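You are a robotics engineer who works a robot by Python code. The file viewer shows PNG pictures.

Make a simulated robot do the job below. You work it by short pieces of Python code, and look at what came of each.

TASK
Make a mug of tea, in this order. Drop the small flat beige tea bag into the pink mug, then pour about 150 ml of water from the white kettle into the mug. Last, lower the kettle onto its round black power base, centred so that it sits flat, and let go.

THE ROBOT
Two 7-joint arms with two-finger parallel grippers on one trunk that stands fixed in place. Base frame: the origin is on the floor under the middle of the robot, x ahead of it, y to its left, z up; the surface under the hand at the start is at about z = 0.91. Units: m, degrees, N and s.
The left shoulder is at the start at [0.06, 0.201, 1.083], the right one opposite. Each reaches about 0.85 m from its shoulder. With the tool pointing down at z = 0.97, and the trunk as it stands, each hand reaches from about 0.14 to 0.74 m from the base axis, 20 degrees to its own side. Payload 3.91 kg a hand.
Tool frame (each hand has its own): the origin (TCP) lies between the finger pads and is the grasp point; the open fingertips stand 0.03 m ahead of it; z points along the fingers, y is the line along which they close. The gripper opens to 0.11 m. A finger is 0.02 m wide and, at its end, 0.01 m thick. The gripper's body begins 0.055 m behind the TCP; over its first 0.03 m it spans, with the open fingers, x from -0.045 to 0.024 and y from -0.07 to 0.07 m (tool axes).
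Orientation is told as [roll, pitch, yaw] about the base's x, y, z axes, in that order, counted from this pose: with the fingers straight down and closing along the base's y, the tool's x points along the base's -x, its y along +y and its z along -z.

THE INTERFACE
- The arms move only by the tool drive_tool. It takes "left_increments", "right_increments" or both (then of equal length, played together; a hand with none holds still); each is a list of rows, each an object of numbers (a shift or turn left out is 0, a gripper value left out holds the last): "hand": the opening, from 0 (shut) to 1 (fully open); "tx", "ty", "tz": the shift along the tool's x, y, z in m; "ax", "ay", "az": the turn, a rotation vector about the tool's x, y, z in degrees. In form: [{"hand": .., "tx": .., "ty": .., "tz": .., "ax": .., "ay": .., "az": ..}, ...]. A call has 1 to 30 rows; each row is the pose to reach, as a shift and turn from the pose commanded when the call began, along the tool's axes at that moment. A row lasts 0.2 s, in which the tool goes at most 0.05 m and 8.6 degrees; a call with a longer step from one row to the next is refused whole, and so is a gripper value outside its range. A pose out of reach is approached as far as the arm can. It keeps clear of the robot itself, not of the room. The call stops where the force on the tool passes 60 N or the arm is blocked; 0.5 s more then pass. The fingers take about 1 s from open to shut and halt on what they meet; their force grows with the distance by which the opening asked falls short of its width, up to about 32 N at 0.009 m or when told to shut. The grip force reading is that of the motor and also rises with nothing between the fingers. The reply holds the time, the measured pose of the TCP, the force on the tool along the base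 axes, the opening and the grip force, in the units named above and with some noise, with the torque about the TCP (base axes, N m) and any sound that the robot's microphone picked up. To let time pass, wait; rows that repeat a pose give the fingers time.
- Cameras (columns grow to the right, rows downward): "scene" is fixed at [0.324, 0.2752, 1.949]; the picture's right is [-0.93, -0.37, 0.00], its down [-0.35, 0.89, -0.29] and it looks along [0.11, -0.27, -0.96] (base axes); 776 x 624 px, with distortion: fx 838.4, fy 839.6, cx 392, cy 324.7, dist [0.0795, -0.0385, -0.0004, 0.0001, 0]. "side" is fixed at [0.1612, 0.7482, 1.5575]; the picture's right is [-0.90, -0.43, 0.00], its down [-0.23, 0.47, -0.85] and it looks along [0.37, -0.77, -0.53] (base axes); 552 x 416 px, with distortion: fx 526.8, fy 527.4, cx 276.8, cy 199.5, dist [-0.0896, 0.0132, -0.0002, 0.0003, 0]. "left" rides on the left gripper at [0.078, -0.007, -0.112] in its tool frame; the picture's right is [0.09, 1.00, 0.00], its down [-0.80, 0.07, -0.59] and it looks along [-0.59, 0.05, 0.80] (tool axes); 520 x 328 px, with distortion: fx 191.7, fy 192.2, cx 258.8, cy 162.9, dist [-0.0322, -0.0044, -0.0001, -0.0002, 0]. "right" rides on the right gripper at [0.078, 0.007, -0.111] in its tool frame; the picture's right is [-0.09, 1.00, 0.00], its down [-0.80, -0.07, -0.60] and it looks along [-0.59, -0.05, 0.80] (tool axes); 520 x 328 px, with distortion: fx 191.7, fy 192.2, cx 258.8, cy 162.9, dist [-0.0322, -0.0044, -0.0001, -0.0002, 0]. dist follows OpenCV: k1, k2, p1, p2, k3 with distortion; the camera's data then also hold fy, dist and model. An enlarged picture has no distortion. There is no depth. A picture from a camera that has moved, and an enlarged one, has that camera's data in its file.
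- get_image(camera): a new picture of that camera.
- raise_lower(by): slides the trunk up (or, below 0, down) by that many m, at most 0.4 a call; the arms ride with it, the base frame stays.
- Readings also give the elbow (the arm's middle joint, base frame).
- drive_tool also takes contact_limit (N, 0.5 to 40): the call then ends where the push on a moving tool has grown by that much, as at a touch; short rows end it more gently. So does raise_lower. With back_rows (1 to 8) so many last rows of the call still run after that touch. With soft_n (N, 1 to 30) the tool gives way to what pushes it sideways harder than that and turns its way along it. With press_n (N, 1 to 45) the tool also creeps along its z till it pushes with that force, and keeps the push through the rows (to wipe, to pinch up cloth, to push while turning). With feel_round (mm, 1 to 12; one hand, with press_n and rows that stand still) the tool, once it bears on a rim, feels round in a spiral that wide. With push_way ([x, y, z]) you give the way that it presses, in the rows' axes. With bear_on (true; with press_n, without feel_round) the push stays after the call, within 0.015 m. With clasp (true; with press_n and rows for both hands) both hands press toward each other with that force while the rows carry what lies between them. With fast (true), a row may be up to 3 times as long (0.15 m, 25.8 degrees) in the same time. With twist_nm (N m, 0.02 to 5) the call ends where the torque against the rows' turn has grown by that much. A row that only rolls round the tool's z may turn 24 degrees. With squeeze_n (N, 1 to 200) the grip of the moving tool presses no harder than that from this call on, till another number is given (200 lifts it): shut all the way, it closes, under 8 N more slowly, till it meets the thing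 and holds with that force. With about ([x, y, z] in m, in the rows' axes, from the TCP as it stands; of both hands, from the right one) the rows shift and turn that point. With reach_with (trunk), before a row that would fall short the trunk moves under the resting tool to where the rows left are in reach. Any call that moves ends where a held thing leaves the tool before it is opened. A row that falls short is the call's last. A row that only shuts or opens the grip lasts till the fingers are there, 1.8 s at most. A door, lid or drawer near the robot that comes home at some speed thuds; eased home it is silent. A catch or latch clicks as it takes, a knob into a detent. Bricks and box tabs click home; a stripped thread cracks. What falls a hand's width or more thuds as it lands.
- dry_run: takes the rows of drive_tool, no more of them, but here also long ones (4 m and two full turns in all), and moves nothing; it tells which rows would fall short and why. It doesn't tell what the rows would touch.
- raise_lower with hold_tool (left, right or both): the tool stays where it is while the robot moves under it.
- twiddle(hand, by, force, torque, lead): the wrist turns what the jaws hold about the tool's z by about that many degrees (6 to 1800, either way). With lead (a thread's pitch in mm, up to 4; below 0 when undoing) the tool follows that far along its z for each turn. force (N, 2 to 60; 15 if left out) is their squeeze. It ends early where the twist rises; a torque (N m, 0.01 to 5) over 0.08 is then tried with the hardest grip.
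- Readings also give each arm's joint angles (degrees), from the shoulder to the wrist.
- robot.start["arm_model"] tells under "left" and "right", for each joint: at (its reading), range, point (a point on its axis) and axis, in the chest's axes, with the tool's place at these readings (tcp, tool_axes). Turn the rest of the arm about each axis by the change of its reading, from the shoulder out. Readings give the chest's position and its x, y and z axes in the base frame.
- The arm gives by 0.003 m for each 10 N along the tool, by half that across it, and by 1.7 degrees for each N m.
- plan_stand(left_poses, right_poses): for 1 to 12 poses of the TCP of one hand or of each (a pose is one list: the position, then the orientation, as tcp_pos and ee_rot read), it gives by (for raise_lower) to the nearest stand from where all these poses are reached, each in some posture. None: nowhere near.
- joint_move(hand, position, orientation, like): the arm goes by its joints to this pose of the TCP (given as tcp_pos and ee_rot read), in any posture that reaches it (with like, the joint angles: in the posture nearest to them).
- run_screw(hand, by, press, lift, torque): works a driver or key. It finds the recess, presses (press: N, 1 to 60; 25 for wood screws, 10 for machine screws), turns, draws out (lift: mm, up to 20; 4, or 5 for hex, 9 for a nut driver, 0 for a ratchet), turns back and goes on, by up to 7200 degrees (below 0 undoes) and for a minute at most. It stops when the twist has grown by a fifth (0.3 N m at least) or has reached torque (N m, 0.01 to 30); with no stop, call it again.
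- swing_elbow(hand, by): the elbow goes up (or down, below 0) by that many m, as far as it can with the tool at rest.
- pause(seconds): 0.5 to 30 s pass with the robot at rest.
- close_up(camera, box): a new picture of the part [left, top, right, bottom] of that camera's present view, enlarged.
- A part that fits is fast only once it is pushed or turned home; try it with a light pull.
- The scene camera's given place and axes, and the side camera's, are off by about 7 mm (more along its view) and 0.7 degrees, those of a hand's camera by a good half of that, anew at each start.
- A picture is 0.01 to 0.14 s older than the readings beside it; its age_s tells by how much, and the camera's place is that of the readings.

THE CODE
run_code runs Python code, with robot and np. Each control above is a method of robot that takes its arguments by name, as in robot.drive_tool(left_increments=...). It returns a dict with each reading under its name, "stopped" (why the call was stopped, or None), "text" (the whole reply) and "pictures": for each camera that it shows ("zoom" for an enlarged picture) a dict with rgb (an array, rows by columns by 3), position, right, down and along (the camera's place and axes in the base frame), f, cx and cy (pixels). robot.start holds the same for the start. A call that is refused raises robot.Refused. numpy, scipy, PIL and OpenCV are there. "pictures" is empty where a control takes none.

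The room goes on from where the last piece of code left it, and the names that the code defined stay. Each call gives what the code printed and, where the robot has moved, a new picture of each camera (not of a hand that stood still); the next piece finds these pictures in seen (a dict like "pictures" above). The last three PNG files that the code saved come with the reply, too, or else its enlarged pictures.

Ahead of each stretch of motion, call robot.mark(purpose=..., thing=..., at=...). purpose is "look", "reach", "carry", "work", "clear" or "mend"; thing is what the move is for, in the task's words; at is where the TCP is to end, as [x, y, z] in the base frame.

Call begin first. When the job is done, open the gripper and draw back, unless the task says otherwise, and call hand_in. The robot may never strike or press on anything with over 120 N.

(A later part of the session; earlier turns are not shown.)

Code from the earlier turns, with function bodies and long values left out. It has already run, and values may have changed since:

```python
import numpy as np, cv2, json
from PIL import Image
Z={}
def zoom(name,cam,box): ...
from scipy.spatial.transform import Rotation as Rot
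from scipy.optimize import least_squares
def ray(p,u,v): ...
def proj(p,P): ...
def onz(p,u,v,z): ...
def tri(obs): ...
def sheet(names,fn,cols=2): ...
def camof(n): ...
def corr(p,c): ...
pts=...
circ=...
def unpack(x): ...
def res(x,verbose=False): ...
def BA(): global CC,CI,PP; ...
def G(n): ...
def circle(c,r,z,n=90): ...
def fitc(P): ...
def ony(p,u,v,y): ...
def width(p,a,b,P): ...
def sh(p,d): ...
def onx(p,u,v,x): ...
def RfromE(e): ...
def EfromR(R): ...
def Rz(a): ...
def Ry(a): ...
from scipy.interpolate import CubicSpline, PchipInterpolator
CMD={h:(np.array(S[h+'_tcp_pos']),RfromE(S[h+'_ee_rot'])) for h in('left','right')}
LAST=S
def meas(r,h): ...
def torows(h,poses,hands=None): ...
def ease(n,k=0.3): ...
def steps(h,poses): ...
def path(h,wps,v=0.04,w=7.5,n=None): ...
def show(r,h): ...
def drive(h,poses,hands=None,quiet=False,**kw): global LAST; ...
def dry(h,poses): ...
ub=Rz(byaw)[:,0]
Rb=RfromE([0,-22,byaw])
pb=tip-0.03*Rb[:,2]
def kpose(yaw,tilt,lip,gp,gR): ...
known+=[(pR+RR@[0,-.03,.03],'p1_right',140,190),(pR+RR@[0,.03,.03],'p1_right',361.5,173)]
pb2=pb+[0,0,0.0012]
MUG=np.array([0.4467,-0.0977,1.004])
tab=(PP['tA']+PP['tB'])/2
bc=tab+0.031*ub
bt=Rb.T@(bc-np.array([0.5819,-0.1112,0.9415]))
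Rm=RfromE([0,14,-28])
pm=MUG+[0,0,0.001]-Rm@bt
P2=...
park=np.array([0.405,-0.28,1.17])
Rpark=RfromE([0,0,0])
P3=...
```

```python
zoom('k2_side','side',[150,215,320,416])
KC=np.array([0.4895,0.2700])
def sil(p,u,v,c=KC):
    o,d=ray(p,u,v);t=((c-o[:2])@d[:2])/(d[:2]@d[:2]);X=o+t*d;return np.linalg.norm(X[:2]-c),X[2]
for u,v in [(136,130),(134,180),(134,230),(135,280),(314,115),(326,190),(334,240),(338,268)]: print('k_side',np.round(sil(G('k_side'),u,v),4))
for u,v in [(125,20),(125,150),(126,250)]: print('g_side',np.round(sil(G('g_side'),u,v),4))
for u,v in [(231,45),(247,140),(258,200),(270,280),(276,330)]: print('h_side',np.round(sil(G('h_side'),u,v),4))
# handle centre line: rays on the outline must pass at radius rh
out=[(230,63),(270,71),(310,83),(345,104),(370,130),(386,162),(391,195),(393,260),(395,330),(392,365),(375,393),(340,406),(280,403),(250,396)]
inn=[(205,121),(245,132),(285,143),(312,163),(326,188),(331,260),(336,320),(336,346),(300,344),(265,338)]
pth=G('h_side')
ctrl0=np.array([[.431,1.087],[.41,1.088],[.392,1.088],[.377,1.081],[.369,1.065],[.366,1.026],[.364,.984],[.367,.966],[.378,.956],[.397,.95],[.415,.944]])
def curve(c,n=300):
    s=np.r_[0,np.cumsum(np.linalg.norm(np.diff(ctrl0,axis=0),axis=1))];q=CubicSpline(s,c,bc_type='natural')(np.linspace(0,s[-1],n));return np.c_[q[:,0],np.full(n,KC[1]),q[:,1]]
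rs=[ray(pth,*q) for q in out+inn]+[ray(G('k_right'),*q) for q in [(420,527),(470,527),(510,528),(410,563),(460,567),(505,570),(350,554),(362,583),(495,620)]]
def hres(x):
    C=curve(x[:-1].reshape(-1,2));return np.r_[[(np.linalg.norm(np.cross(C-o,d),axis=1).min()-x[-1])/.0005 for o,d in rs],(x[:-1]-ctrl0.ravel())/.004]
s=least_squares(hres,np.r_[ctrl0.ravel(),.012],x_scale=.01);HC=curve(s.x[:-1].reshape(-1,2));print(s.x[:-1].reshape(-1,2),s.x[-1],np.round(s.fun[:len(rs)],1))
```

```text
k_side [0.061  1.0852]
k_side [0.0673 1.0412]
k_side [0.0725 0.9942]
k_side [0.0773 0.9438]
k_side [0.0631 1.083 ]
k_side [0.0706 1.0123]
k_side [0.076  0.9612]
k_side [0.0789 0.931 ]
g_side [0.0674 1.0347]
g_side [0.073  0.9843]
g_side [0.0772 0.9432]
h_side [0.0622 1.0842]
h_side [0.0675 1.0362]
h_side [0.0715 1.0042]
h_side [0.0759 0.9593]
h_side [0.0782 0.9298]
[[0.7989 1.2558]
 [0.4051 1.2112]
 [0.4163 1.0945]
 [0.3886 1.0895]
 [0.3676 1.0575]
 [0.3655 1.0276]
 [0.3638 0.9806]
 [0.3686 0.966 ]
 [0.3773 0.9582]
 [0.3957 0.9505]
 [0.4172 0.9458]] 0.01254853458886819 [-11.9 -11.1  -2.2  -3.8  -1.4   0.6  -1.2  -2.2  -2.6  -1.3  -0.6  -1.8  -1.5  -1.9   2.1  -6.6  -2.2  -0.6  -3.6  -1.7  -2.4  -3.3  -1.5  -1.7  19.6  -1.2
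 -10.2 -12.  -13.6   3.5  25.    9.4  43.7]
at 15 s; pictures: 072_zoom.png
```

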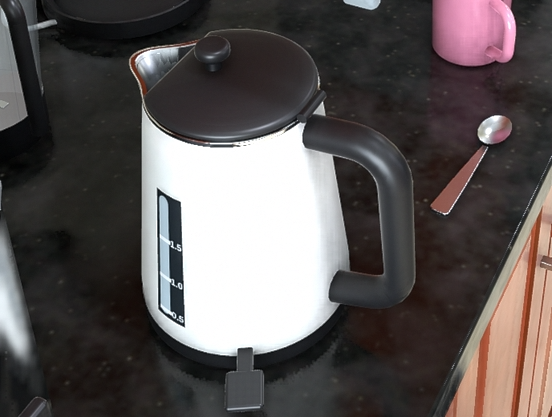

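```python
rs=[ray(pth,*q) for q in out+inn]+[ray(G('k_right'),q[0],q[1]-500) for q in [(420,527),(470,527),(510,528),(410,563),(460,567),(505,570),(350,554),(362,583),(495,620)]]
s=least_squares(hres,np.r_[ctrl0.ravel(),.012],x_scale=.01);HC=curve(s.x[:-1].reshape(-1,2));RH=s.x[-1];print(s.x[:-1].reshape(-1,2),RH,np.round(s.fun[:len(rs)],1))
def rwall(z): return 0.062+(1.085-z)*0.1085
from scipy.optimize import linprog
H2=HC[:,[0,2]]
def grasp(phi,zt):
    d=np.array([np.cos(np.radians(phi)),-np.sin(np.radians(phi))]);n=np.array([-d[1],d[0]])
    c=np.array([KC[0]-np.sqrt(rwall(zt)**2-.012**2),zt]);tipc=c-0.0095*n;tcp=tipc-.03*d
    a=(H2-tcp)@d;b=(H2-tcp)@n
    m=(abs(b)<.01)&(a>-.043)&(a<.03);idx=np.where(m)[0]
    if len(idx)==0: return None
    segs=np.split(idx,np.where(np.diff(idx)>1)[0]+1)
    cp=[H2[sg[int(f*(len(sg)-1))]] for sg in segs for f in (0,.33,.67,1)]
    dx=np.maximum(a+.055,0);dy=np.maximum(abs(b)-.023,0)*np.sign(b);dd=np.hypot(dx,dy);j=dd.argmin()
    nn=(dx[j]*d+dy[j]*n)/max(dd[j],1e-9)
    return dict(tcp=tcp,c=c,cp=cp,gap=dd[j]-RH,pn=nn,pc=H2[j]-nn*RH,d=d)
def cap(gd,tilt,mu,strut=True,palm=False):
    com=np.array([0.487,0.985]) if tilt==0 else np.array([0.503,1.0]);gv=np.array([np.sin(np.radians(tilt)),-np.cos(np.radians(tilt))])
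    cols=[];grp=[]
    def w(p,f): return [f[0],f[1],(p[0]-.4)*f[1]-(p[1]-1)*f[0]]
    for i,p in enumerate(gd['cp']):
        for t in np.linspace(0,2*np.pi,24,endpoint=False): cols.append(w(p,[np.cos(t),np.sin(t)]));grp.append(i)
    U=([(gd['c'],np.array([.994,-.108]))] if strut else [])+([(gd['pc'],gd['pn'])] if palm else [])
    for p,n in U:
        for sg in(1,-1): cols.append(w(p,n+sg*mu*np.array([-n[1],n[0]])));grp.append(-1)
    cols.append(w(com,gv));grp.append(-2);grp=np.array(grp);k=len(gd['cp'])
    r=linprog(-(grp==-2).astype(float),A_ub=[(grp==i)*1. for i in range(k)],b_ub=[64*mu/k]*k,A_eq=np.array(cols).T,b_eq=[0,0,0],bounds=(0,500))
    return -r.fun
for phi in (30,35,40,45,50,55,60,65):
    for zt in (0.96,0.98,1.0,1.01,1.02,1.03,1.04,1.05):
        gd=grasp(phi,zt)
        if gd is None or gd['gap']<-0.002: continue
        m=np.mean(gd['cp'],0);v=gd['c']-m;itf=np.linalg.norm(v)-v@[.994,-.108]
        print(phi,zt,'tcp',gd['tcp'],'gap %.4f itf %.4f'%(gd['gap'],itf),'up nostrut %.1f strut %.1f mu.6 %.1f | tilt72 %.1f palm %.1f'%(cap(gd,0,1,False),cap(gd,0,1),cap(gd,0,.6),cap(gd,72,1),cap(gd,72,1,True,True)))
```

```text
[[0.4306 1.0877]
 [0.4114 1.0873]
 [0.3933 1.0896]
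 [0.374  1.0795]
 [0.3684 1.0644]
 [0.3663 1.0274]
 [0.3636 0.9838]
 [0.3669 0.9672]
 [0.3771 0.9575]
 [0.3961 0.9512]
 [0.4157 0.9454]] 0.011732047337297161 [-0.4  0.4 -0.3  0.5 -0.3 -0.2  1.2  0.8 -0.6 -0.4 -0.5 -1.4  1.2 -0.5 -0.4 -1.4 -0.1  0.2 -0.9 -1.4 -1.3 -1.2 -0.7 -0.2  0.  -0.1 -1.   1.6  0.9  1.   2.
  1.9  1.5]
30 0.96 tcp [0.3842 0.9668] gap 0.0054 itf 0.0000 up nostrut 12.1 strut 19.0 mu.6 9.4 | tilt72 20.2 palm 20.2
30 0.98 tcp [0.3864 0.9868] gap 0.0048 itf 0.0018 up nostrut 3.8 strut 31.2 mu.6 13.7 | tilt72 38.4 palm 38.4
30 1.0 tcp [0.3886 1.0068] gap 0.0036 itf 0.0019 up nostrut 3.8 strut 32.3 mu.6 14.2 | tilt72 48.7 palm 48.7
30 1.01 tcp [0.3897 1.0168] gap 0.0031 itf 0.0018 up nostrut 3.7 strut 32.5 mu.6 14.2 | tilt72 54.2 palm 54.2
30 1.02 tcp [0.3908 1.0268] gap 0.0032 itf 0.0019 up nostrut 4.0 strut 33.2 mu.6 14.5 | tilt72 61.6 palm 61.6
30 1.03 tcp [0.3919 1.0368] gap 0.0058 itf 0.0019 up nostrut 3.8 strut 33.8 mu.6 14.8 | tilt72 53.5 palm 54.0
30 1.04 tcp [0.393  1.0468] gap 0.0099 itf 0.0019 up nostrut 3.9 strut 34.2 mu.6 15.0 | tilt72 43.0 palm 43.0
30 1.05 tcp [0.3941 1.0568] gap 0.0139 itf 0.0018 up nostrut 3.8 strut 34.0 mu.6 14.9 | tilt72 35.7 palm 35.7
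35 0.96 tcp [0.3849 0.9694] gap 0.0009 itf 0.0002 up nostrut 13.6 strut 20.5 mu.6 10.5 | tilt72 21.8 palm 21.8
35 0.98 tcp [0.3871 0.9894] gap 0.0001 itf 0.0033 up nostrut 3.8 strut 34.1 mu.6 15.4 | tilt72 41.8 palm 41.8
35 1.0 tcp [0.3893 1.0094] gap -0.0010 itf 0.0035 up nostrut 4.0 strut 35.3 mu.6 16.0 | tilt72 52.4 palm 52.4
35 1.01 tcp [0.3904 1.0194] gap -0.0014 itf 0.0036 up nostrut 4.1 strut 35.9 mu.6 16.2 | tilt72 58.7 palm 58.7
35 1.02 tcp [0.3915 1.0294] gap 0.0004 itf 0.0036 up nostrut 4.1 strut 36.4 mu.6 16.4 | tilt72 59.7 palm 60.7
35 1.03 tcp [0.3926 1.0394] gap 0.0048 itf 0.0037 up nostrut 4.1 strut 37.1 mu.6 16.8 | tilt72 45.0 palm 45.7
35 1.04 tcp [0.3937 1.0494] gap 0.0096 itf 0.0035 up nostrut 3.9 strut 37.2 mu.6 16.8 | tilt72 36.4 palm 36.4
35 1.05 tcp [0.3948 1.0594] gap 0.0145 itf 0.0031 up nostrut 3.7 strut 36.4 mu.6 16.3 | tilt72 30.5 palm 30.5
40 1.02 tcp [0.3924 1.032 ] gap -0.0014 itf 0.0061 up nostrut 4.4 strut 40.2 mu.6 18.6 | tilt72 47.4 palm 51.2
40 1.03 tcp [0.3935 1.042 ] gap 0.0041 itf 0.0061 up nostrut 4.1 strut 40.6 mu.6 18.7 | tilt72 36.2 palm 37.1
40 1.04 tcp [0.3946 1.052 ] gap 0.0097 itf 0.0056 up nostrut 3.8 strut 40.2 mu.6 18.5 | tilt72 29.4 palm 29.4
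40 1.05 tcp [0.3957 1.062 ] gap 0.0153 itf 0.0049 up nostrut 3.6 strut 38.7 mu.6 17.8 | tilt72 24.6 palm 24.6
45 1.03 tcp [0.3947 1.0445] gap 0.0039 itf 0.0088 up nostrut 4.1 strut 43.8 mu.6 20.5 | tilt72 27.8 palm 29.2
45 1.04 tcp [0.3958 1.0545] gap 0.0102 itf 0.0079 up nostrut 3.7 strut 42.7 mu.6 20.0 | tilt72 23.0 palm 23.0
45 1.05 tcp [0.3969 1.0645] gap 0.0165 itf 0.0070 up nostrut 4.0 strut 40.6 mu.6 19.0 | tilt72 18.9 palm 18.9
50 1.03 tcp [0.396  1.0469] gap 0.0040 itf 0.0119 up nostrut 3.8 strut 46.8 mu.6 22.2 | tilt72 19.3 palm 22.7
50 1.04 tcp [0.3971 1.0569] gap 0.0109 itf 0.0110 up nostrut 3.7 strut 45.3 mu.6 21.6 | tilt72 15.3 palm 15.4
50 1.05 tcp [0.3982 1.0669] gap 0.0179 itf 0.0095 up nostrut 3.8 strut 42.2 mu.6 20.2 | tilt72 12.8 palm 12.8
55 1.03 tcp [0.3976 1.0491] gap 0.0044 itf 0.0161 up nostrut 3.7 strut 50.0 mu.6 24.1 | tilt72 12.4 palm 17.2
55 1.04 tcp [0.3987 1.0591] gap 0.0119 itf 0.0143 up nostrut 4.0 strut 47.3 mu.6 22.9 | tilt72 10.4 palm 11.5
55 1.05 tcp [0.3998 1.0691] gap 0.0195 itf 0.0119 up nostrut 4.2 strut 43.1 mu.6 21.1 | tilt72 9.0 palm 9.0
60 1.03 tcp [0.3994 1.0512] gap 0.0050 itf 0.0205 up nostrut 3.9 strut 52.5 mu.6 25.7 | tilt72 9.6 palm 13.9
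60 1.04 tcp [0.4005 1.0612] gap 0.0131 itf 0.0177 up nostrut 4.2 strut 48.8 mu.6 24.1 | tilt72 8.8 palm 10.0
60 1.05 tcp [0.4016 1.0712] gap 0.0212 itf 0.0140 up nostrut 4.4 strut 43.5 mu.6 21.7 | tilt72 8.2 palm 8.2
65 1.03 tcp [0.4013 1.0532] gap 0.0058 itf 0.0249 up nostrut 3.9 strut 54.4 mu.6 27.0 | tilt72 8.3 palm 11.6
65 1.04 tcp [0.4024 1.0632] gap 0.0144 itf 0.0207 up nostrut 4.4 strut 49.6 mu.6 24.9 | tilt72 8.4 palm 9.3
65 1.05 tcp [0.4035 1.0732] gap 0.0230 itf 0.0160 up nostrut 4.8 strut 43.4 mu.6 22.0 | tilt72 8.3 palm 8.3
at 15 s; pictures: none, as the robot has not moved
```

```python
PHI=47;gd=grasp(PHI,1.031);print(gd)
K0=np.array([KC[0],KC[1],0.9097]);LIP=np.array([0.083,0,0.1915])
pg=np.array([gd['tcp'][0],KC[1],gd['tcp'][1]]);Rg=RfromE([0,PHI-90,0])
gp=pg-K0;gR=Rg
for yw in (-55,-65,-75,-90,-105):
  for tm in (75,85):
    L=[(pg,Rg),kpose(yw/2,0,[0.55,0.1,1.15],gp,gR),kpose(yw,20,[0.44,-0.03,1.14],gp,gR),kpose(yw,55,[0.445,-0.085,1.05],gp,gR),kpose(yw,tm,[0.445,-0.085,1.03],gp,gR),kpose(yw,20,[0.46,-0.03,1.14],gp,gR),kpose(-20,0,np.array([0.822,-0.03,0.95])+Rz(-20)@LIP,gp,gR)]
    print(yw,tm,end=' ');dry('left',L)
```

```text
{'tcp': array([0.3953, 1.0465]), 'c': array([0.4227, 1.031 ]), 'cp': [array([0.3756, 1.081 ]), array([0.3706, 1.0747]), array([0.3688, 1.0683]), array([0.3682, 1.061 ])], 'gap': np.float64(0.004545379945689227), 'pn': array([ 0.682 , -0.7314]), 'pc': array([0.3669, 1.0889]), 'd': array([ 0.682 , -0.7314])}
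-55 75 left hand would fall short: row 5 (row 5: joint 6 at its end (1 is at the shoulder); short by 0.007 m and 3.0 degrees; another posture of the arm reaches the last pose; with reach_with the robot looks for a place from which the rows are in reach)
-55 85 left hand would fall short: row 5, 6 (row 5: joint 6 at its end (1 is at the shoulder); short by 0.036 m and 13.0 degrees; another posture of the arm reaches the last pose; with reach_with the robot looks for a place from which the rows are in reach)
-65 75 every row is in reach
-65 85 left hand would fall short: row 5, 6 (row 5: joint 6 at its end (1 is at the shoulder); short by 0.029 m and 11.0 degrees; another posture of the arm reaches the last pose; with reach_with the robot looks for a place from which the rows are in reach)
-75 75 every row is in reach
-75 85 left hand would fall short: row 5 (row 5: joint 6 at its end (1 is at the shoulder); short by 0.018 m and 7.0 degrees; another posture of the arm reaches the last pose; with reach_with the robot looks for a place from which the rows are in reach)
-90 75 every row is in reach
-90 85 every row is in reach
-105 75 every row is in reach
-105 85 every row is in reach
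at 15 s; pictures: scene, side
```

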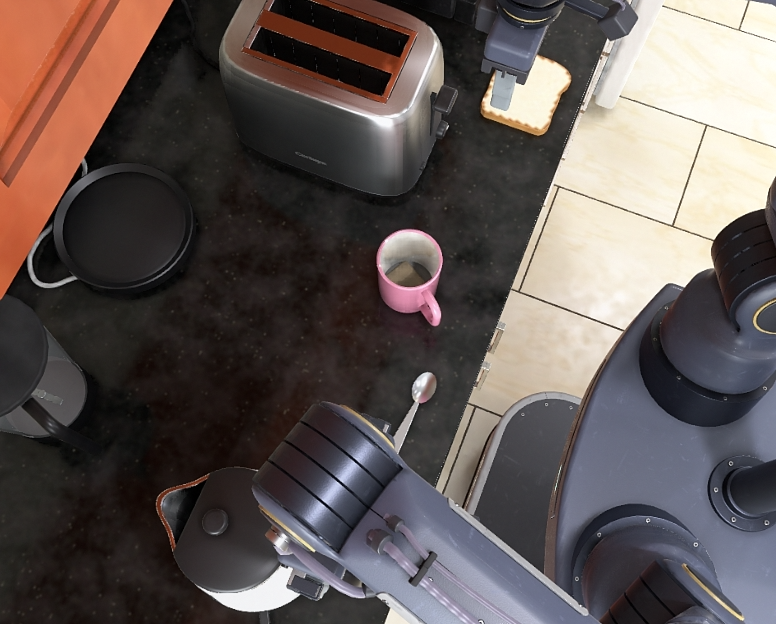

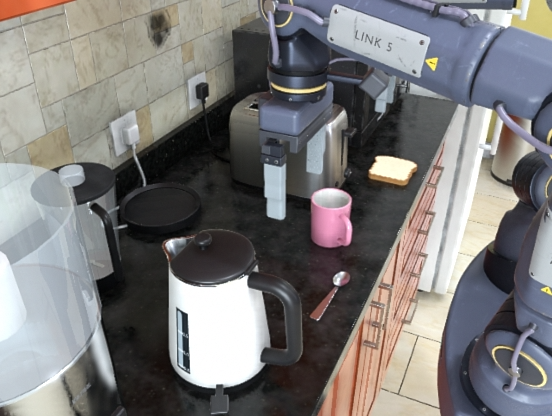

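```python
zt=Rg[:,2]
P4=path('left',[(pg-0.10*zt+[0.008,-0.002,0.012],RfromE([0,PHI-87,0])),(pg-0.035*zt,Rg)],v=0.035,w=7)
for p,R in P4:print(p,p+.03*R[:,2],EfromR(R)[1])
d=dry('left',P4)
if 'every row' in d['text']:
    robot.mark(purpose='reach',thing='white kettle',at=list(map(float,pg)))
    r=drive('left',P4,list(np.linspace(1,0.42,len(P4))))
    zoom('g1_left','left',[160,70,360,196]);zoom('g1_side','side',[195,235,345,348]);zoom('g1_scene','scene',[140,420,393,624])
```

```text
[0.3826 0.2247 1.239 ] [0.3831 0.2247 1.209 ] -1.0306637084404395
[0.3758 0.2282 1.2357] [0.3779 0.2282 1.2057] -4.059306954842176
[0.366  0.2338 1.2295] [0.3707 0.2338 1.1999] -8.889729171385936
[0.3552 0.2411 1.2197] [0.363  0.2411 1.1907] -15.174406439083972
[0.3459 0.2488 1.2061] [0.3571 0.2488 1.1783] -21.934899693426573
[0.3401 0.2554 1.191 ] [0.354  0.2554 1.1645] -27.78582212428284
[0.3368 0.2608 1.1745] [0.353  0.2608 1.1492] -32.66635482057342
[0.3354 0.2649 1.1569] [0.3533 0.2649 1.1328] -36.51567923640796
[0.3351 0.2674 1.1385] [0.3541 0.2674 1.1153] -39.27297703882402
[0.3384 0.2688 1.1186] [0.3581 0.2688 1.096 ] -41.08689842175985
[0.3504 0.2696 1.0992] [0.3706 0.2696 1.077 ] -42.2842435898385
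[0.3619 0.2699 1.0843] [0.3822 0.2699 1.0623] -42.830009155099745
[0.3691 0.27   1.0751] [0.3895 0.27   1.0532] -42.98309296515408
[0.3714 0.27   1.0721] [0.3919 0.27   1.0501] -43.00000000000001
every row is in reach
t 19.2 stopped None left [0.3703, 0.2695, 1.0725] [0.0, -43.0, -0.2] F [0.0, 1.1, -0.1] T [-0.02, 0.02, 0.02] open 0.046 0.2 q [-4.7, -15.7, -8.6, 138.6, -51.3, 17.5, 31.6] elbow [-0.0296, 0.3211, 1.3906] chest [0.0014, 0.001, 1.0841]
at 19 s; pictures: scene, left, side, 086_zoom.png, 087_zoom.png, 088_zoom.png
```

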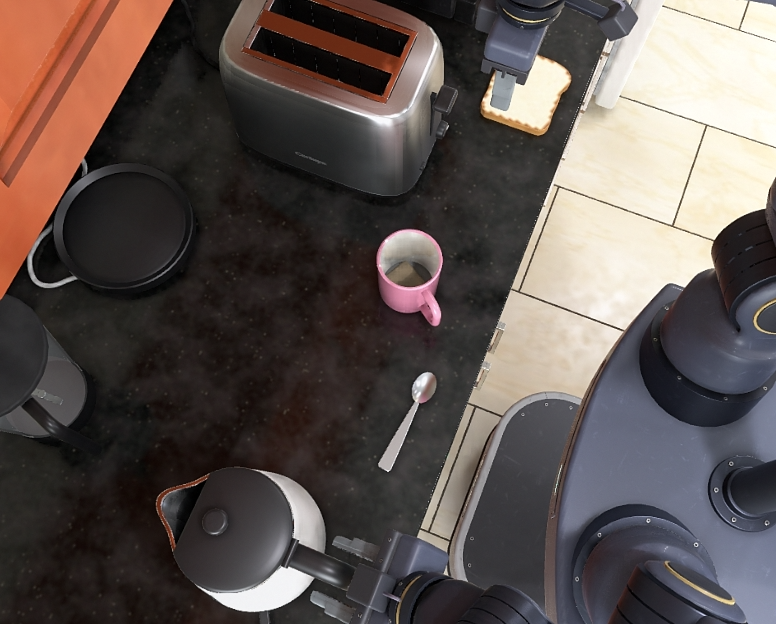

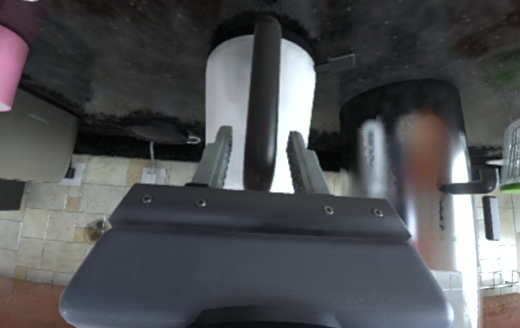

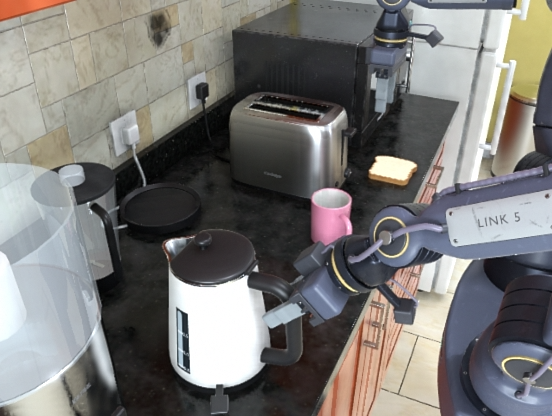

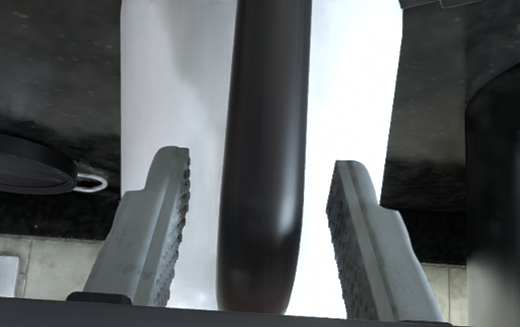

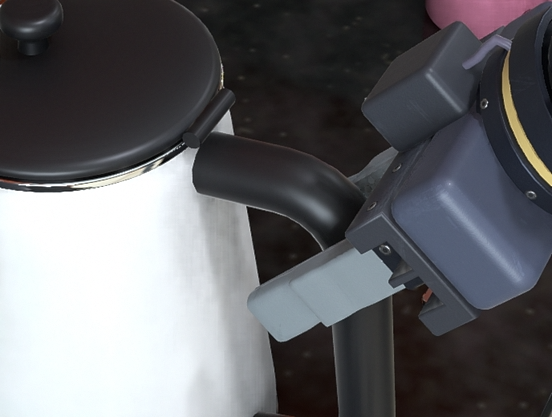

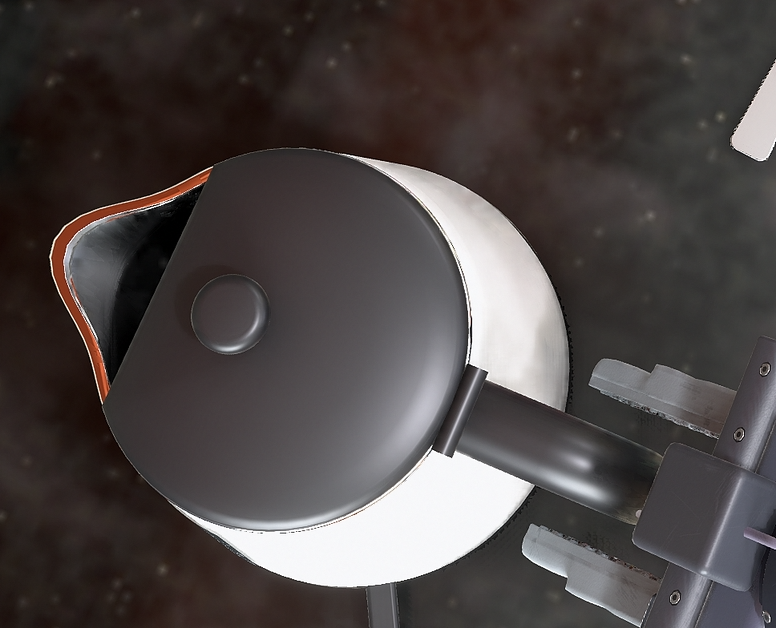

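```python
pL,RL=meas(LAST,'left')
known+=[(pL+RL@[-.0235,-.045,-.065],'g1_scene',765,370),(pL+RL@[-.0235,.025,-.065],'g1_scene',674,597),(pL+RL@[0,.033,.03],'g1_side',262,323)]
pts['hinge1']=[('g1_scene',443,453),('g1_side',190,140),('h_left',256,318)]
pts['hinge2']=[('g1_scene',478,368),('g1_side',229,95),('h_left',178,314)]
pts['spend'].append(('g1_scene',749,155))
circ['mug']['e_right']=[(124,255),(230,160),(290,205),(180,309)]
circ['mug']['p3_right']=[(134,215),(258,89),(379,210),(258,326)]
import io,contextlib
with contextlib.redirect_stdout(io.StringIO()) as f: BA()
print('\n'.join(f.getvalue().split('\n')[17:]))
g=G('g1_left')
for (u1,u2,v,x) in [(236,312,10,.365),(228,308,110,.367),(219,304,205,.368)]: print(onx(g,(u1+u2)/2,v,x))
print('body',sil(g,120,60),sil(g,397,60),sil(g,120,150),sil(g,387,150))
P=np.array([onz(G('g1_scene'),u,v,1.106) for u,v in [(213,166),(290,148),(400,183),(455,258),(469,330),(400,478),(280,530),(170,498),(104,405)]]);print(fitc(P))
```

```text
known p1_right [-0.0159 -1.0948]
known p1_right [-0.9992 -1.0707]
known g1_scene [-0.0525  0.243 ]
known g1_scene [ 0.5975 -0.4332]
known g1_side [-0.0457  0.2296]
tA [ 0.5588 -0.1151  0.9129] [0.1 0.5 0.2 0.7]
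tB [ 0.5902 -0.0898  0.9122] [0.1 0.1 0.4 0.4 0.8]
tC [ 0.6261 -0.1353  0.9148] [0.3 0.3 0.3 0.4]
tD [ 0.5962 -0.1607  0.9126] [0.5 0.4 0.3]
knob [0.5021 0.2697 1.1307] [0.6 0.5 0.5 0.2]
spend [0.3849 0.1364 0.912 ] [0.6 0.4 0.8 0.5]
spneck [0.3772 0.0447 0.915 ] [0.7 0.6 0.3 0.6]
spbowl [0.3758 0.0235 0.9168] [0.4 0.6 0.2 0.1]
speck1 [0.3669 0.0912 0.9095] [0.3 0.5 1.2 0.5]
sw [0.4336 0.366  0.9335] [0.2 0.2]
bread [ 0.3587 -0.3745  0.9104] [1.3 0.5 0.5]
spout [0.572  0.2711 1.1011] [0.8 0.6 0.6]
hinge1 [0.4273 0.284  1.1083] [0.4 0.7 0.8]
hinge2 [0.4274 0.2556 1.1087] [0.5 0.3 0.2]
mug [ 0.446  -0.0975  1.0042  0.0401] [-0.1 -0.2  0.1 -0.  -0.1  0.2 -0.2 -0.   0.7  0.7 -0.6  0.   0.8 -0.2  0.1  0.2 -0.4 -0.4 -0.2 -0.3  0.5  0.1 -0.  -0.4 -0.4  0.8  0.3 -0.8]
basein [ 0.821  -0.0303  0.9275  0.0792] [ 0.2 -1.   0.3  1.   0.2 -2.  -0.4  0.7  0.1  0.4]
scene [-0.0018 -0.0042  0.0004] [ 0.9019  0.2718 -0.4252]
side [-0.0008  0.002   0.0032] [-0.2195  0.015   0.0544]
left [ 0.0003 -0.0013 -0.0022] [-0.1646 -0.4186  0.0419]
right [ 0.0026 -0.0006 -0.0096] [ 0.2206 -0.173  -0.0832]

[0.365  0.2695 1.006 ]
[0.367  0.2696 1.0368]
[0.368  0.2695 1.0649]
body (np.float64(0.07558051076331004), np.float64(0.9671690227493022)) (np.float64(0.07430189205259473), np.float64(0.9557563071059949)) (np.float64(0.07040258354074116), np.float64(1.0144505702614441)) (np.float64(0.06982289790852814), np.float64(1.0047668749410839))
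(array([0.4897, 0.2695, 0.059 ]), array([-0.0001, -0.0001,  0.0003, -0.0001,  0.0001, -0.0003,  0.0002,  0.0001, -0.0001]))
at 19 s; pictures: none, as the robot has not moved
```

```python
ds=[-0.030,-0.025,-0.020,-0.015,-0.011,-0.008,-0.005,-0.003,-0.0015,0,0.001,0.002,0.003,0.004,0.005]
r=drive('left',[(pg+d*zt,Rg) for d in ds],[0.38,0.34,0.31]+[None]*12,contact_limit=2.5)
print(r['text'])
zoom('g2_left','left',[160,70,360,196]);zoom('g2_side','side',[195,235,345,348]);zoom('g2_scene','scene',[140,420,393,624])
```

```text
t 22.7 stopped None left [0.3985, 0.2709, 1.0438] [-0.1, -42.8, -0.1] F [0.9, -0.2, -0.5] T [0.02, 0.07, 0.03] open 0.0341 0.0 q [6.7, -5.5, -0.9, 137.3, -75.1, 9.4, 55.3] elbow [0.0273, 0.3133, 1.399] chest [0.0016, 0.001, 1.0841]
t: 22.7
left_tcp_pos: [0.3985, 0.2709, 1.0438]
left_ee_rot: [-0.1, -42.8, -0.1]
left_ft_force: [0.9, -0.2, -0.5]
left_torque: [0.02, 0.07, 0.03]
left_opening: 0.0341
left_finger_force: 0.0
left_joint angles: [6.7, -5.5, -0.9, 137.3, -75.1, 9.4, 55.3]
left_elbow: [0.0273, 0.3133, 1.399]
right_tcp_pos: [0.4047, -0.2803, 1.1698]
right_ee_rot: [0.0, 0.1, -0.1]
right_ft_force: [0.6, 0.2, 0.0]
right_torque: [-0.01, 0.02, -0.03]
right_opening: 0.0493
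right_finger_force: 0.1
right_joint angles: [-20.3, 6.1, -17.7, 90.6, -18.3, 84.9, 4.6]
right_elbow: [0.0924, -0.3058, 1.405]
left joints allow a turn about the tool's z of: [230.0, -120.0]
trunk travel left (down, up): [-0.527, 0.063]
chest position: [0.0016, 0.001, 1.0841]
chest axes: [[1.0, 0.0, -0.001], [0.0, 1.0, 0.0], [0.001, 0.0, 1.0]]
at 23 s; pictures: scene, left, side, 091_zoom.png, 092_zoom.png, 093_zoom.png
```

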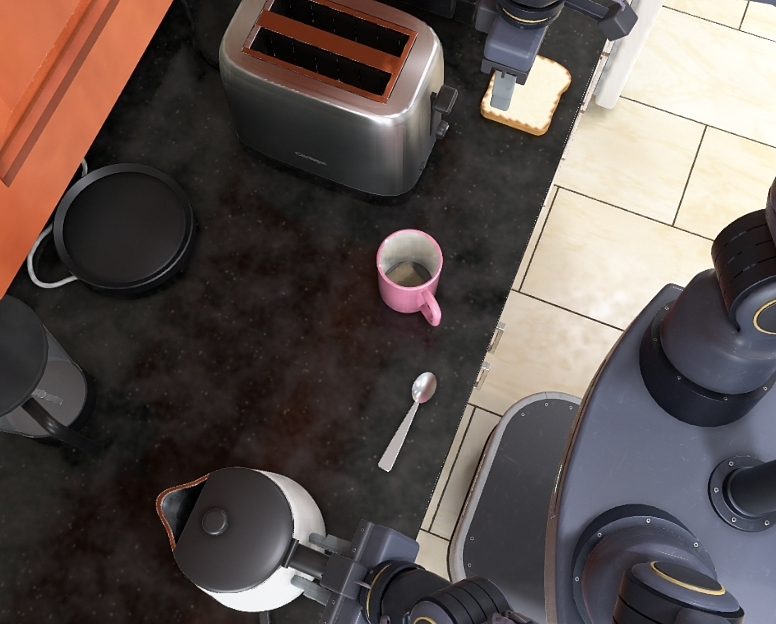

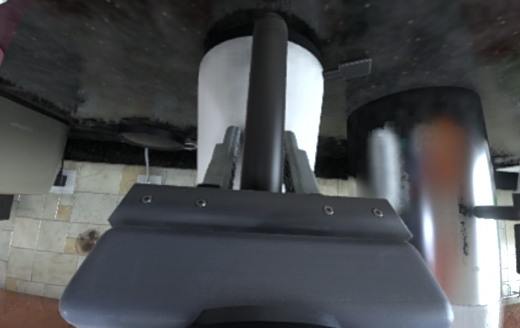

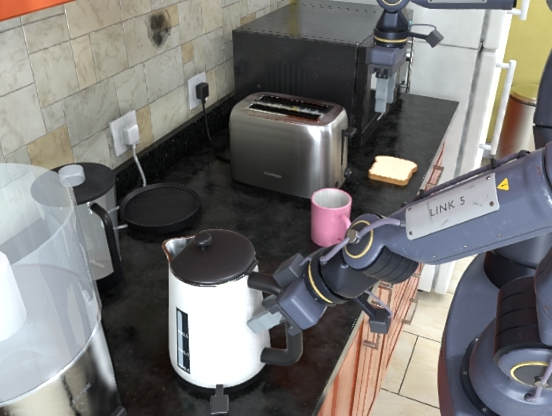

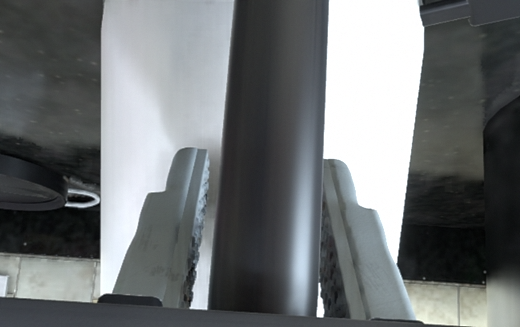

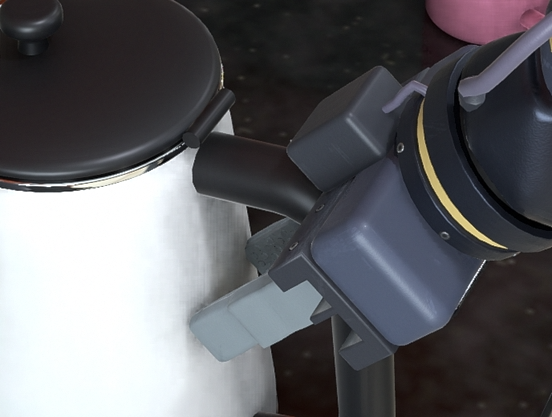

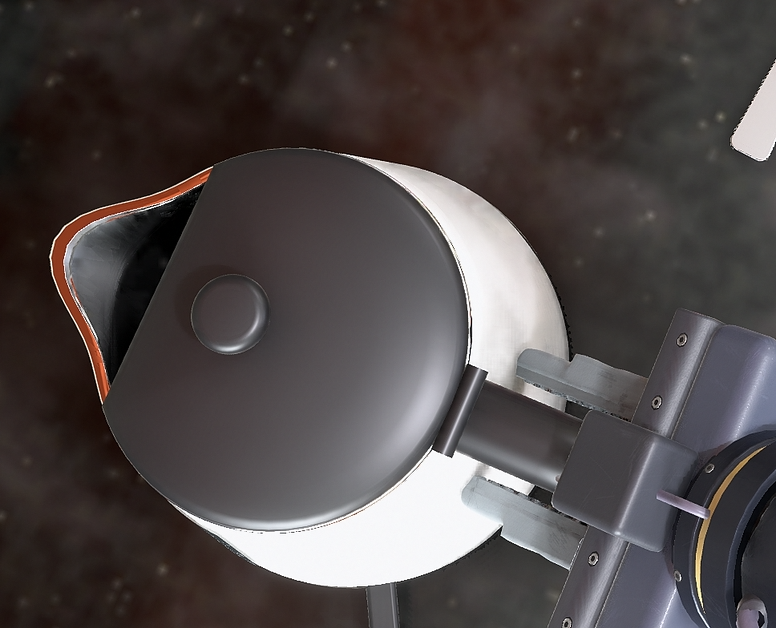

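```python
p0=CMD['left'][0].copy()
r=drive('left',[(p0+np.array([1,-0.1,0.5])*d,Rg) for d in np.arange(1,8)*0.0007],contact_limit=2.5)
zoom('g3_side','side',[195,235,345,348]);zoom('g3_scene','scene',[140,420,393,624])
```

```text
t 23.8 stopped stopped in row 3 (left hand): the force on the tool changed by as much as was asked; the commanded pose now lies on the row's line, as far along as the tool got left [0.3994, 0.269, 1.0443] [0.0, -42.8, 0.0] F [0.4, 0.2, 0.6] T [-0.04, -0.02, 0.04] open 0.0341 0.0 q [6.6, -5.6, -0.8, 137.3, -74.9, 9.6, 55.2] elbow [0.0284, 0.3103, 1.4001] chest [0.0016, 0.001, 1.0841]
at 24 s; pictures: scene, side, 096_zoom.png, 097_zoom.png
```

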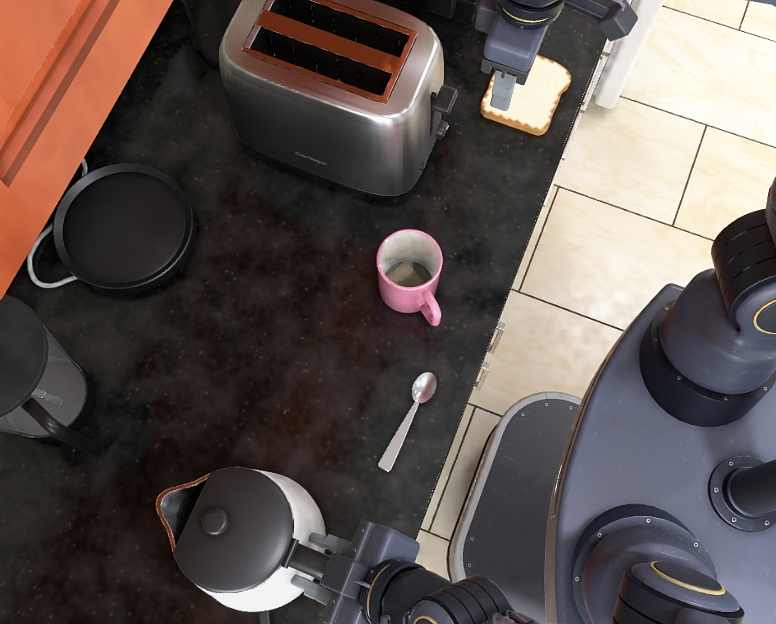

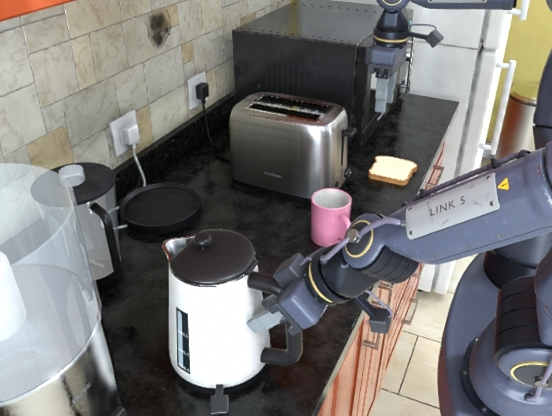

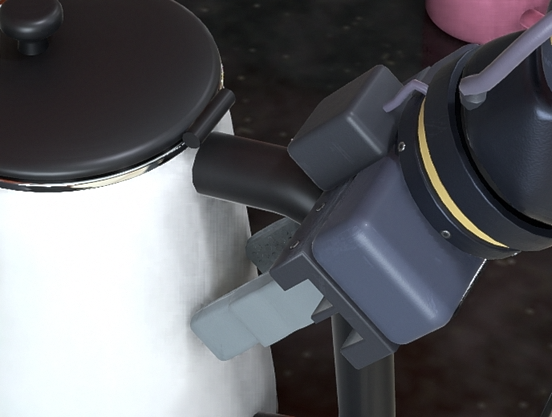

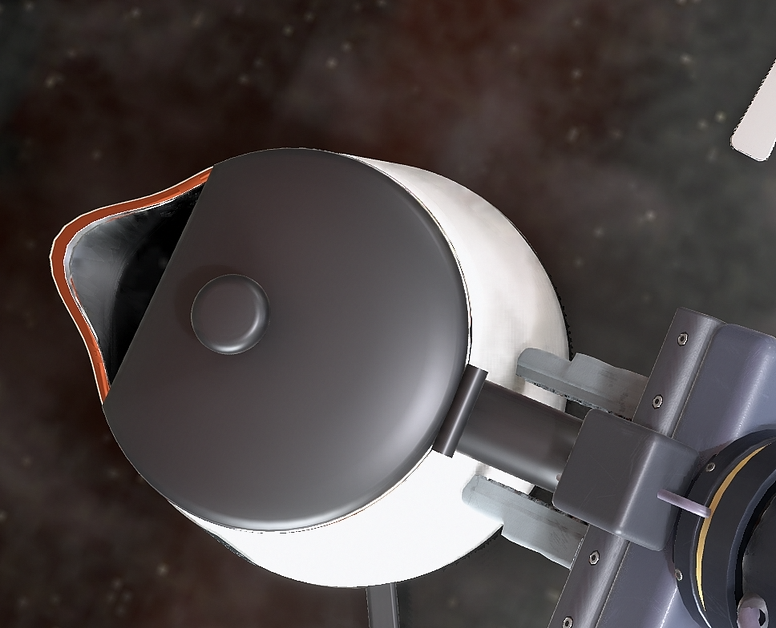

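```python
CMD['left']=(np.array([0.3995,0.2698,1.0435]),Rg)
r=drive('left',[CMD['left']],[0.0],squeeze_n=200)
zoom('g4_left','left',[160,0,380,139])
if r['left_opening']>0.015 and not r['stopped']:
    p0=CMD['left'][0].copy()
    robot.mark(purpose='carry',thing='white kettle',at=[0.446,0.02,1.17])
    P=path('left',[(p0+[0,0,0.035],RfromE([0,PHI-93,0]))],v=0.008)
    r=drive('left',P+[P[-1]]*3);print(r['text'])
zoom('g5_left','left',[160,0,380,139]);zoom('g5_side','side',[110,200,390,411])
```

```text
t 24.5 stopped None left [0.3985, 0.2697, 1.0438] [-0.1, -42.8, 0.0] F [-1.1, 0.5, 1.6] T [-0.06, 0.07, -0.12] open 0.0236 32.1 q [6.6, -5.6, -1.0, 137.3, -74.5, 9.4, 54.8] elbow [0.0284, 0.3103, 1.4001] chest [0.0014, 0.0011, 1.0841]
t 27.7 stopped None left [0.3977, 0.2696, 1.0792] [-0.2, -45.7, 0.1] F [0.0, 0.1, -12.8] T [-0.03, 1.01, 0.01] open 0.0236 32.2 q [-0.1, -11.6, -4.4, 135.9, -57.7, 13.3, 38.7] elbow [-0.0085, 0.3149, 1.393] chest [0.0018, -0.0001, 1.0826]
t: 27.7
left_tcp_pos: [0.3977, 0.2696, 1.0792]
left_ee_rot: [-0.2, -45.7, 0.1]
left_ft_force: [0.0, 0.1, -12.8]
left_mean force: [0.16, 0.13, -13.02]
left_torque: [-0.03, 1.01, 0.01]
left_opening: 0.0236
left_finger_force: 32.2
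left_joint angles: [-0.1, -11.6, -4.4, 135.9, -57.7, 13.3, 38.7]
left_elbow: [-0.0085, 0.3149, 1.393]
right_tcp_pos: [0.4038, -0.2796, 1.1703]
right_ee_rot: [-0.1, 0.1, -0.1]
right_ft_force: [-1.3, -0.4, -0.1]
right_mean force: [0.12, -0.15, -0.18]
right_torque: [-0.03, 0.02, 0.04]
right_opening: 0.0493
right_finger_force: 0.0
right_joint angles: [-20.3, 6.0, -17.6, 90.7, -18.3, 85.0, 4.7]
right_elbow: [0.0924, -0.3058, 1.405]
left joints allow a turn about the tool's z of: [220.0, -260.0]
trunk travel left (down, up): [-0.527, 0.063]
chest position: [0.0018, -0.0001, 1.0826]
chest axes: [[1.0, 0.0, -0.0015], [0.0, 1.0, -0.0005], [0.0015, 0.0005, 1.0]]
at 28 s; pictures: scene, left, side, 100_zoom.png, 102_zoom.png, 103_zoom.png
```

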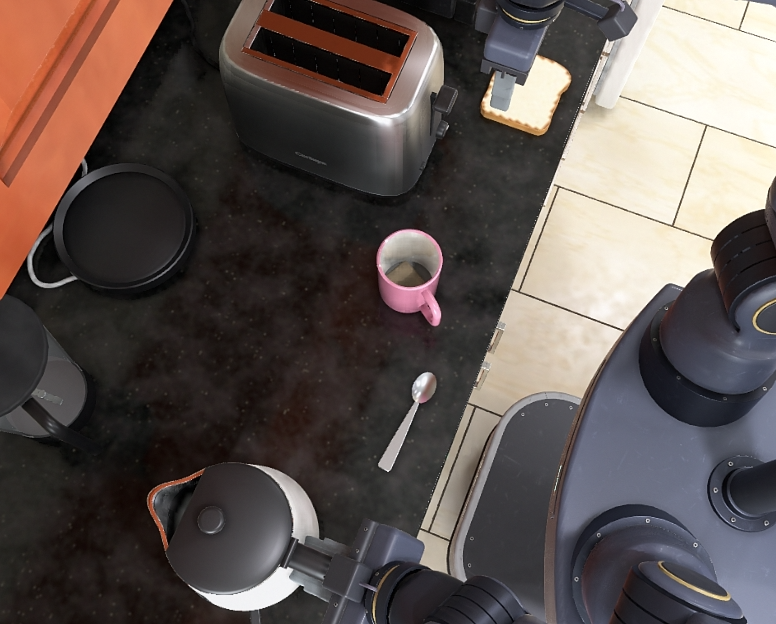

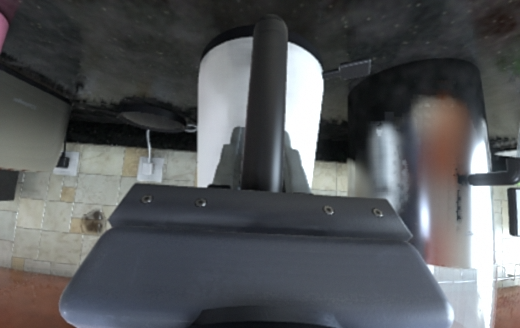

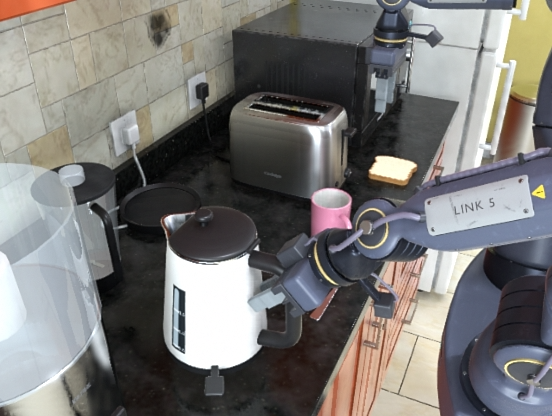

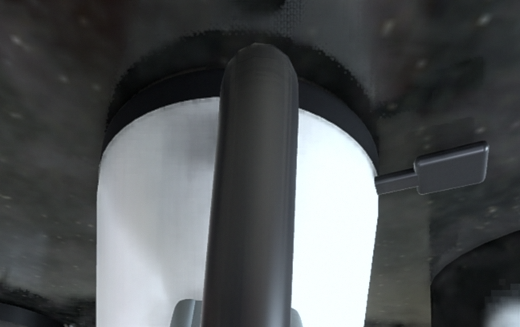

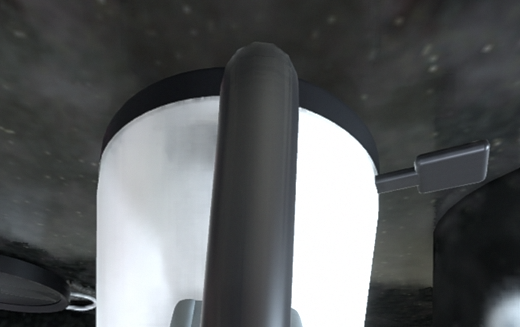

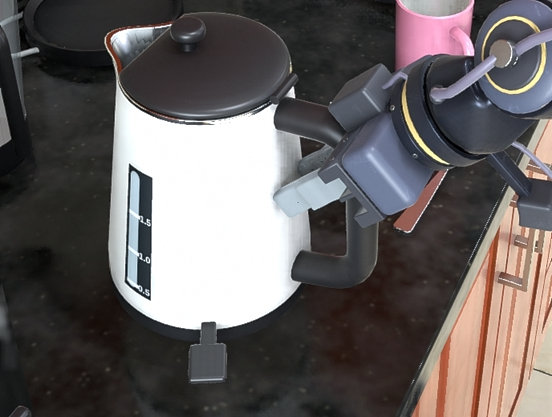

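```python
K0=np.array([0.4895,0.2698,0.9097])
KP={k:PP[k]-K0 for k in('knob','spout','hinge1','hinge2','sw')};print(KP)
pG=np.array([0.3988,0.2697,1.044]);RG=RfromE([-0.05,-42.8,0]);gp=pG-K0;gR=RG
def kfrom(p,R):
    Rk=R@gR.T;return p-Rk@gp,Rk
def kfit(obs,p,R):
    k0,Rk=kfrom(p,R)
    def f(x):
        Rr=Rot.from_rotvec(x[3:]).as_matrix()@Rk
        return np.concatenate([proj(G(n),k0+x[:3]+Rr@KP[k])[0]-[u,v] for k,n,u,v in obs]+[x[:3]/.01,x[3:]/.05])
    s=least_squares(f,np.zeros(6));Rr=Rot.from_rotvec(s.x[3:]).as_matrix()@Rk
    print('pred',k0,Rot.from_matrix(Rk).as_euler('xyz',degrees=True),'fit',k0+s.x[:3],Rot.from_matrix(Rr).as_euler('xyz',degrees=True),np.round(s.fun[:-6],1));return k0+s.x[:3],Rr
def overlay(n,sets,fn,sc=1):
    im=Z[n]['rgb'].copy();g=G(n)
    if sc!=1: im=cv2.resize(im,None,fx=sc,fy=sc,interpolation=cv2.INTER_CUBIC)
    for P,col in sets:
        for u,v in proj(g,P):
            if abs(u)<5000 and abs(v)<5000: cv2.circle(im,(int(round((u+.5)*sc-.5)),int(round((v+.5)*sc-.5))),1 if len(P)>10 else 2,col,-1)
    Image.fromarray(im).save(fn)
zoom('g5_scene','scene',[120,420,373,624])
k0,Rk=kfrom(*meas(LAST,'left'))
Pk=np.array([k0+Rk@v for v in KP.values()])
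for n in('g5_side','g5_scene'):print(n,proj(G(n),Pk))
overlay('g5_side',[(Pk,(0,255,0))],'a.png',2);overlay('g5_scene',[(Pk,(0,255,0))],'b.png')
MUG=CI['mug'][:3].copy()
overlay('m_scene',[(circle(MUG,.0358,1.004),(0,160,0)),(circle(MUG,.034,.918),(255,0,0))],'c.png')
```

```text
{'knob': array([ 0.0126, -0.0001,  0.221 ]), 'spout': array([0.0825, 0.0013, 0.1914]), 'hinge1': array([-0.0622,  0.0142,  0.1986]), 'hinge2': array([-0.0621, -0.0142,  0.199 ]), 'sw': array([-0.0559,  0.0962,  0.0238])}
g5_side [[189.075   29.9779]
 [106.0207  37.4484]
 [275.8084 100.8331]
 [295.5463  77.1767]
 [208.039  361.6389]]
g5_scene [[283.6396 309.3774]
 [ 87.0754 231.5787]
 [503.0266 456.4998]
 [541.4813 365.6067]
 [426.1923 678.3906]]
at 28 s; pictures: a.png, b.png, c.png
```

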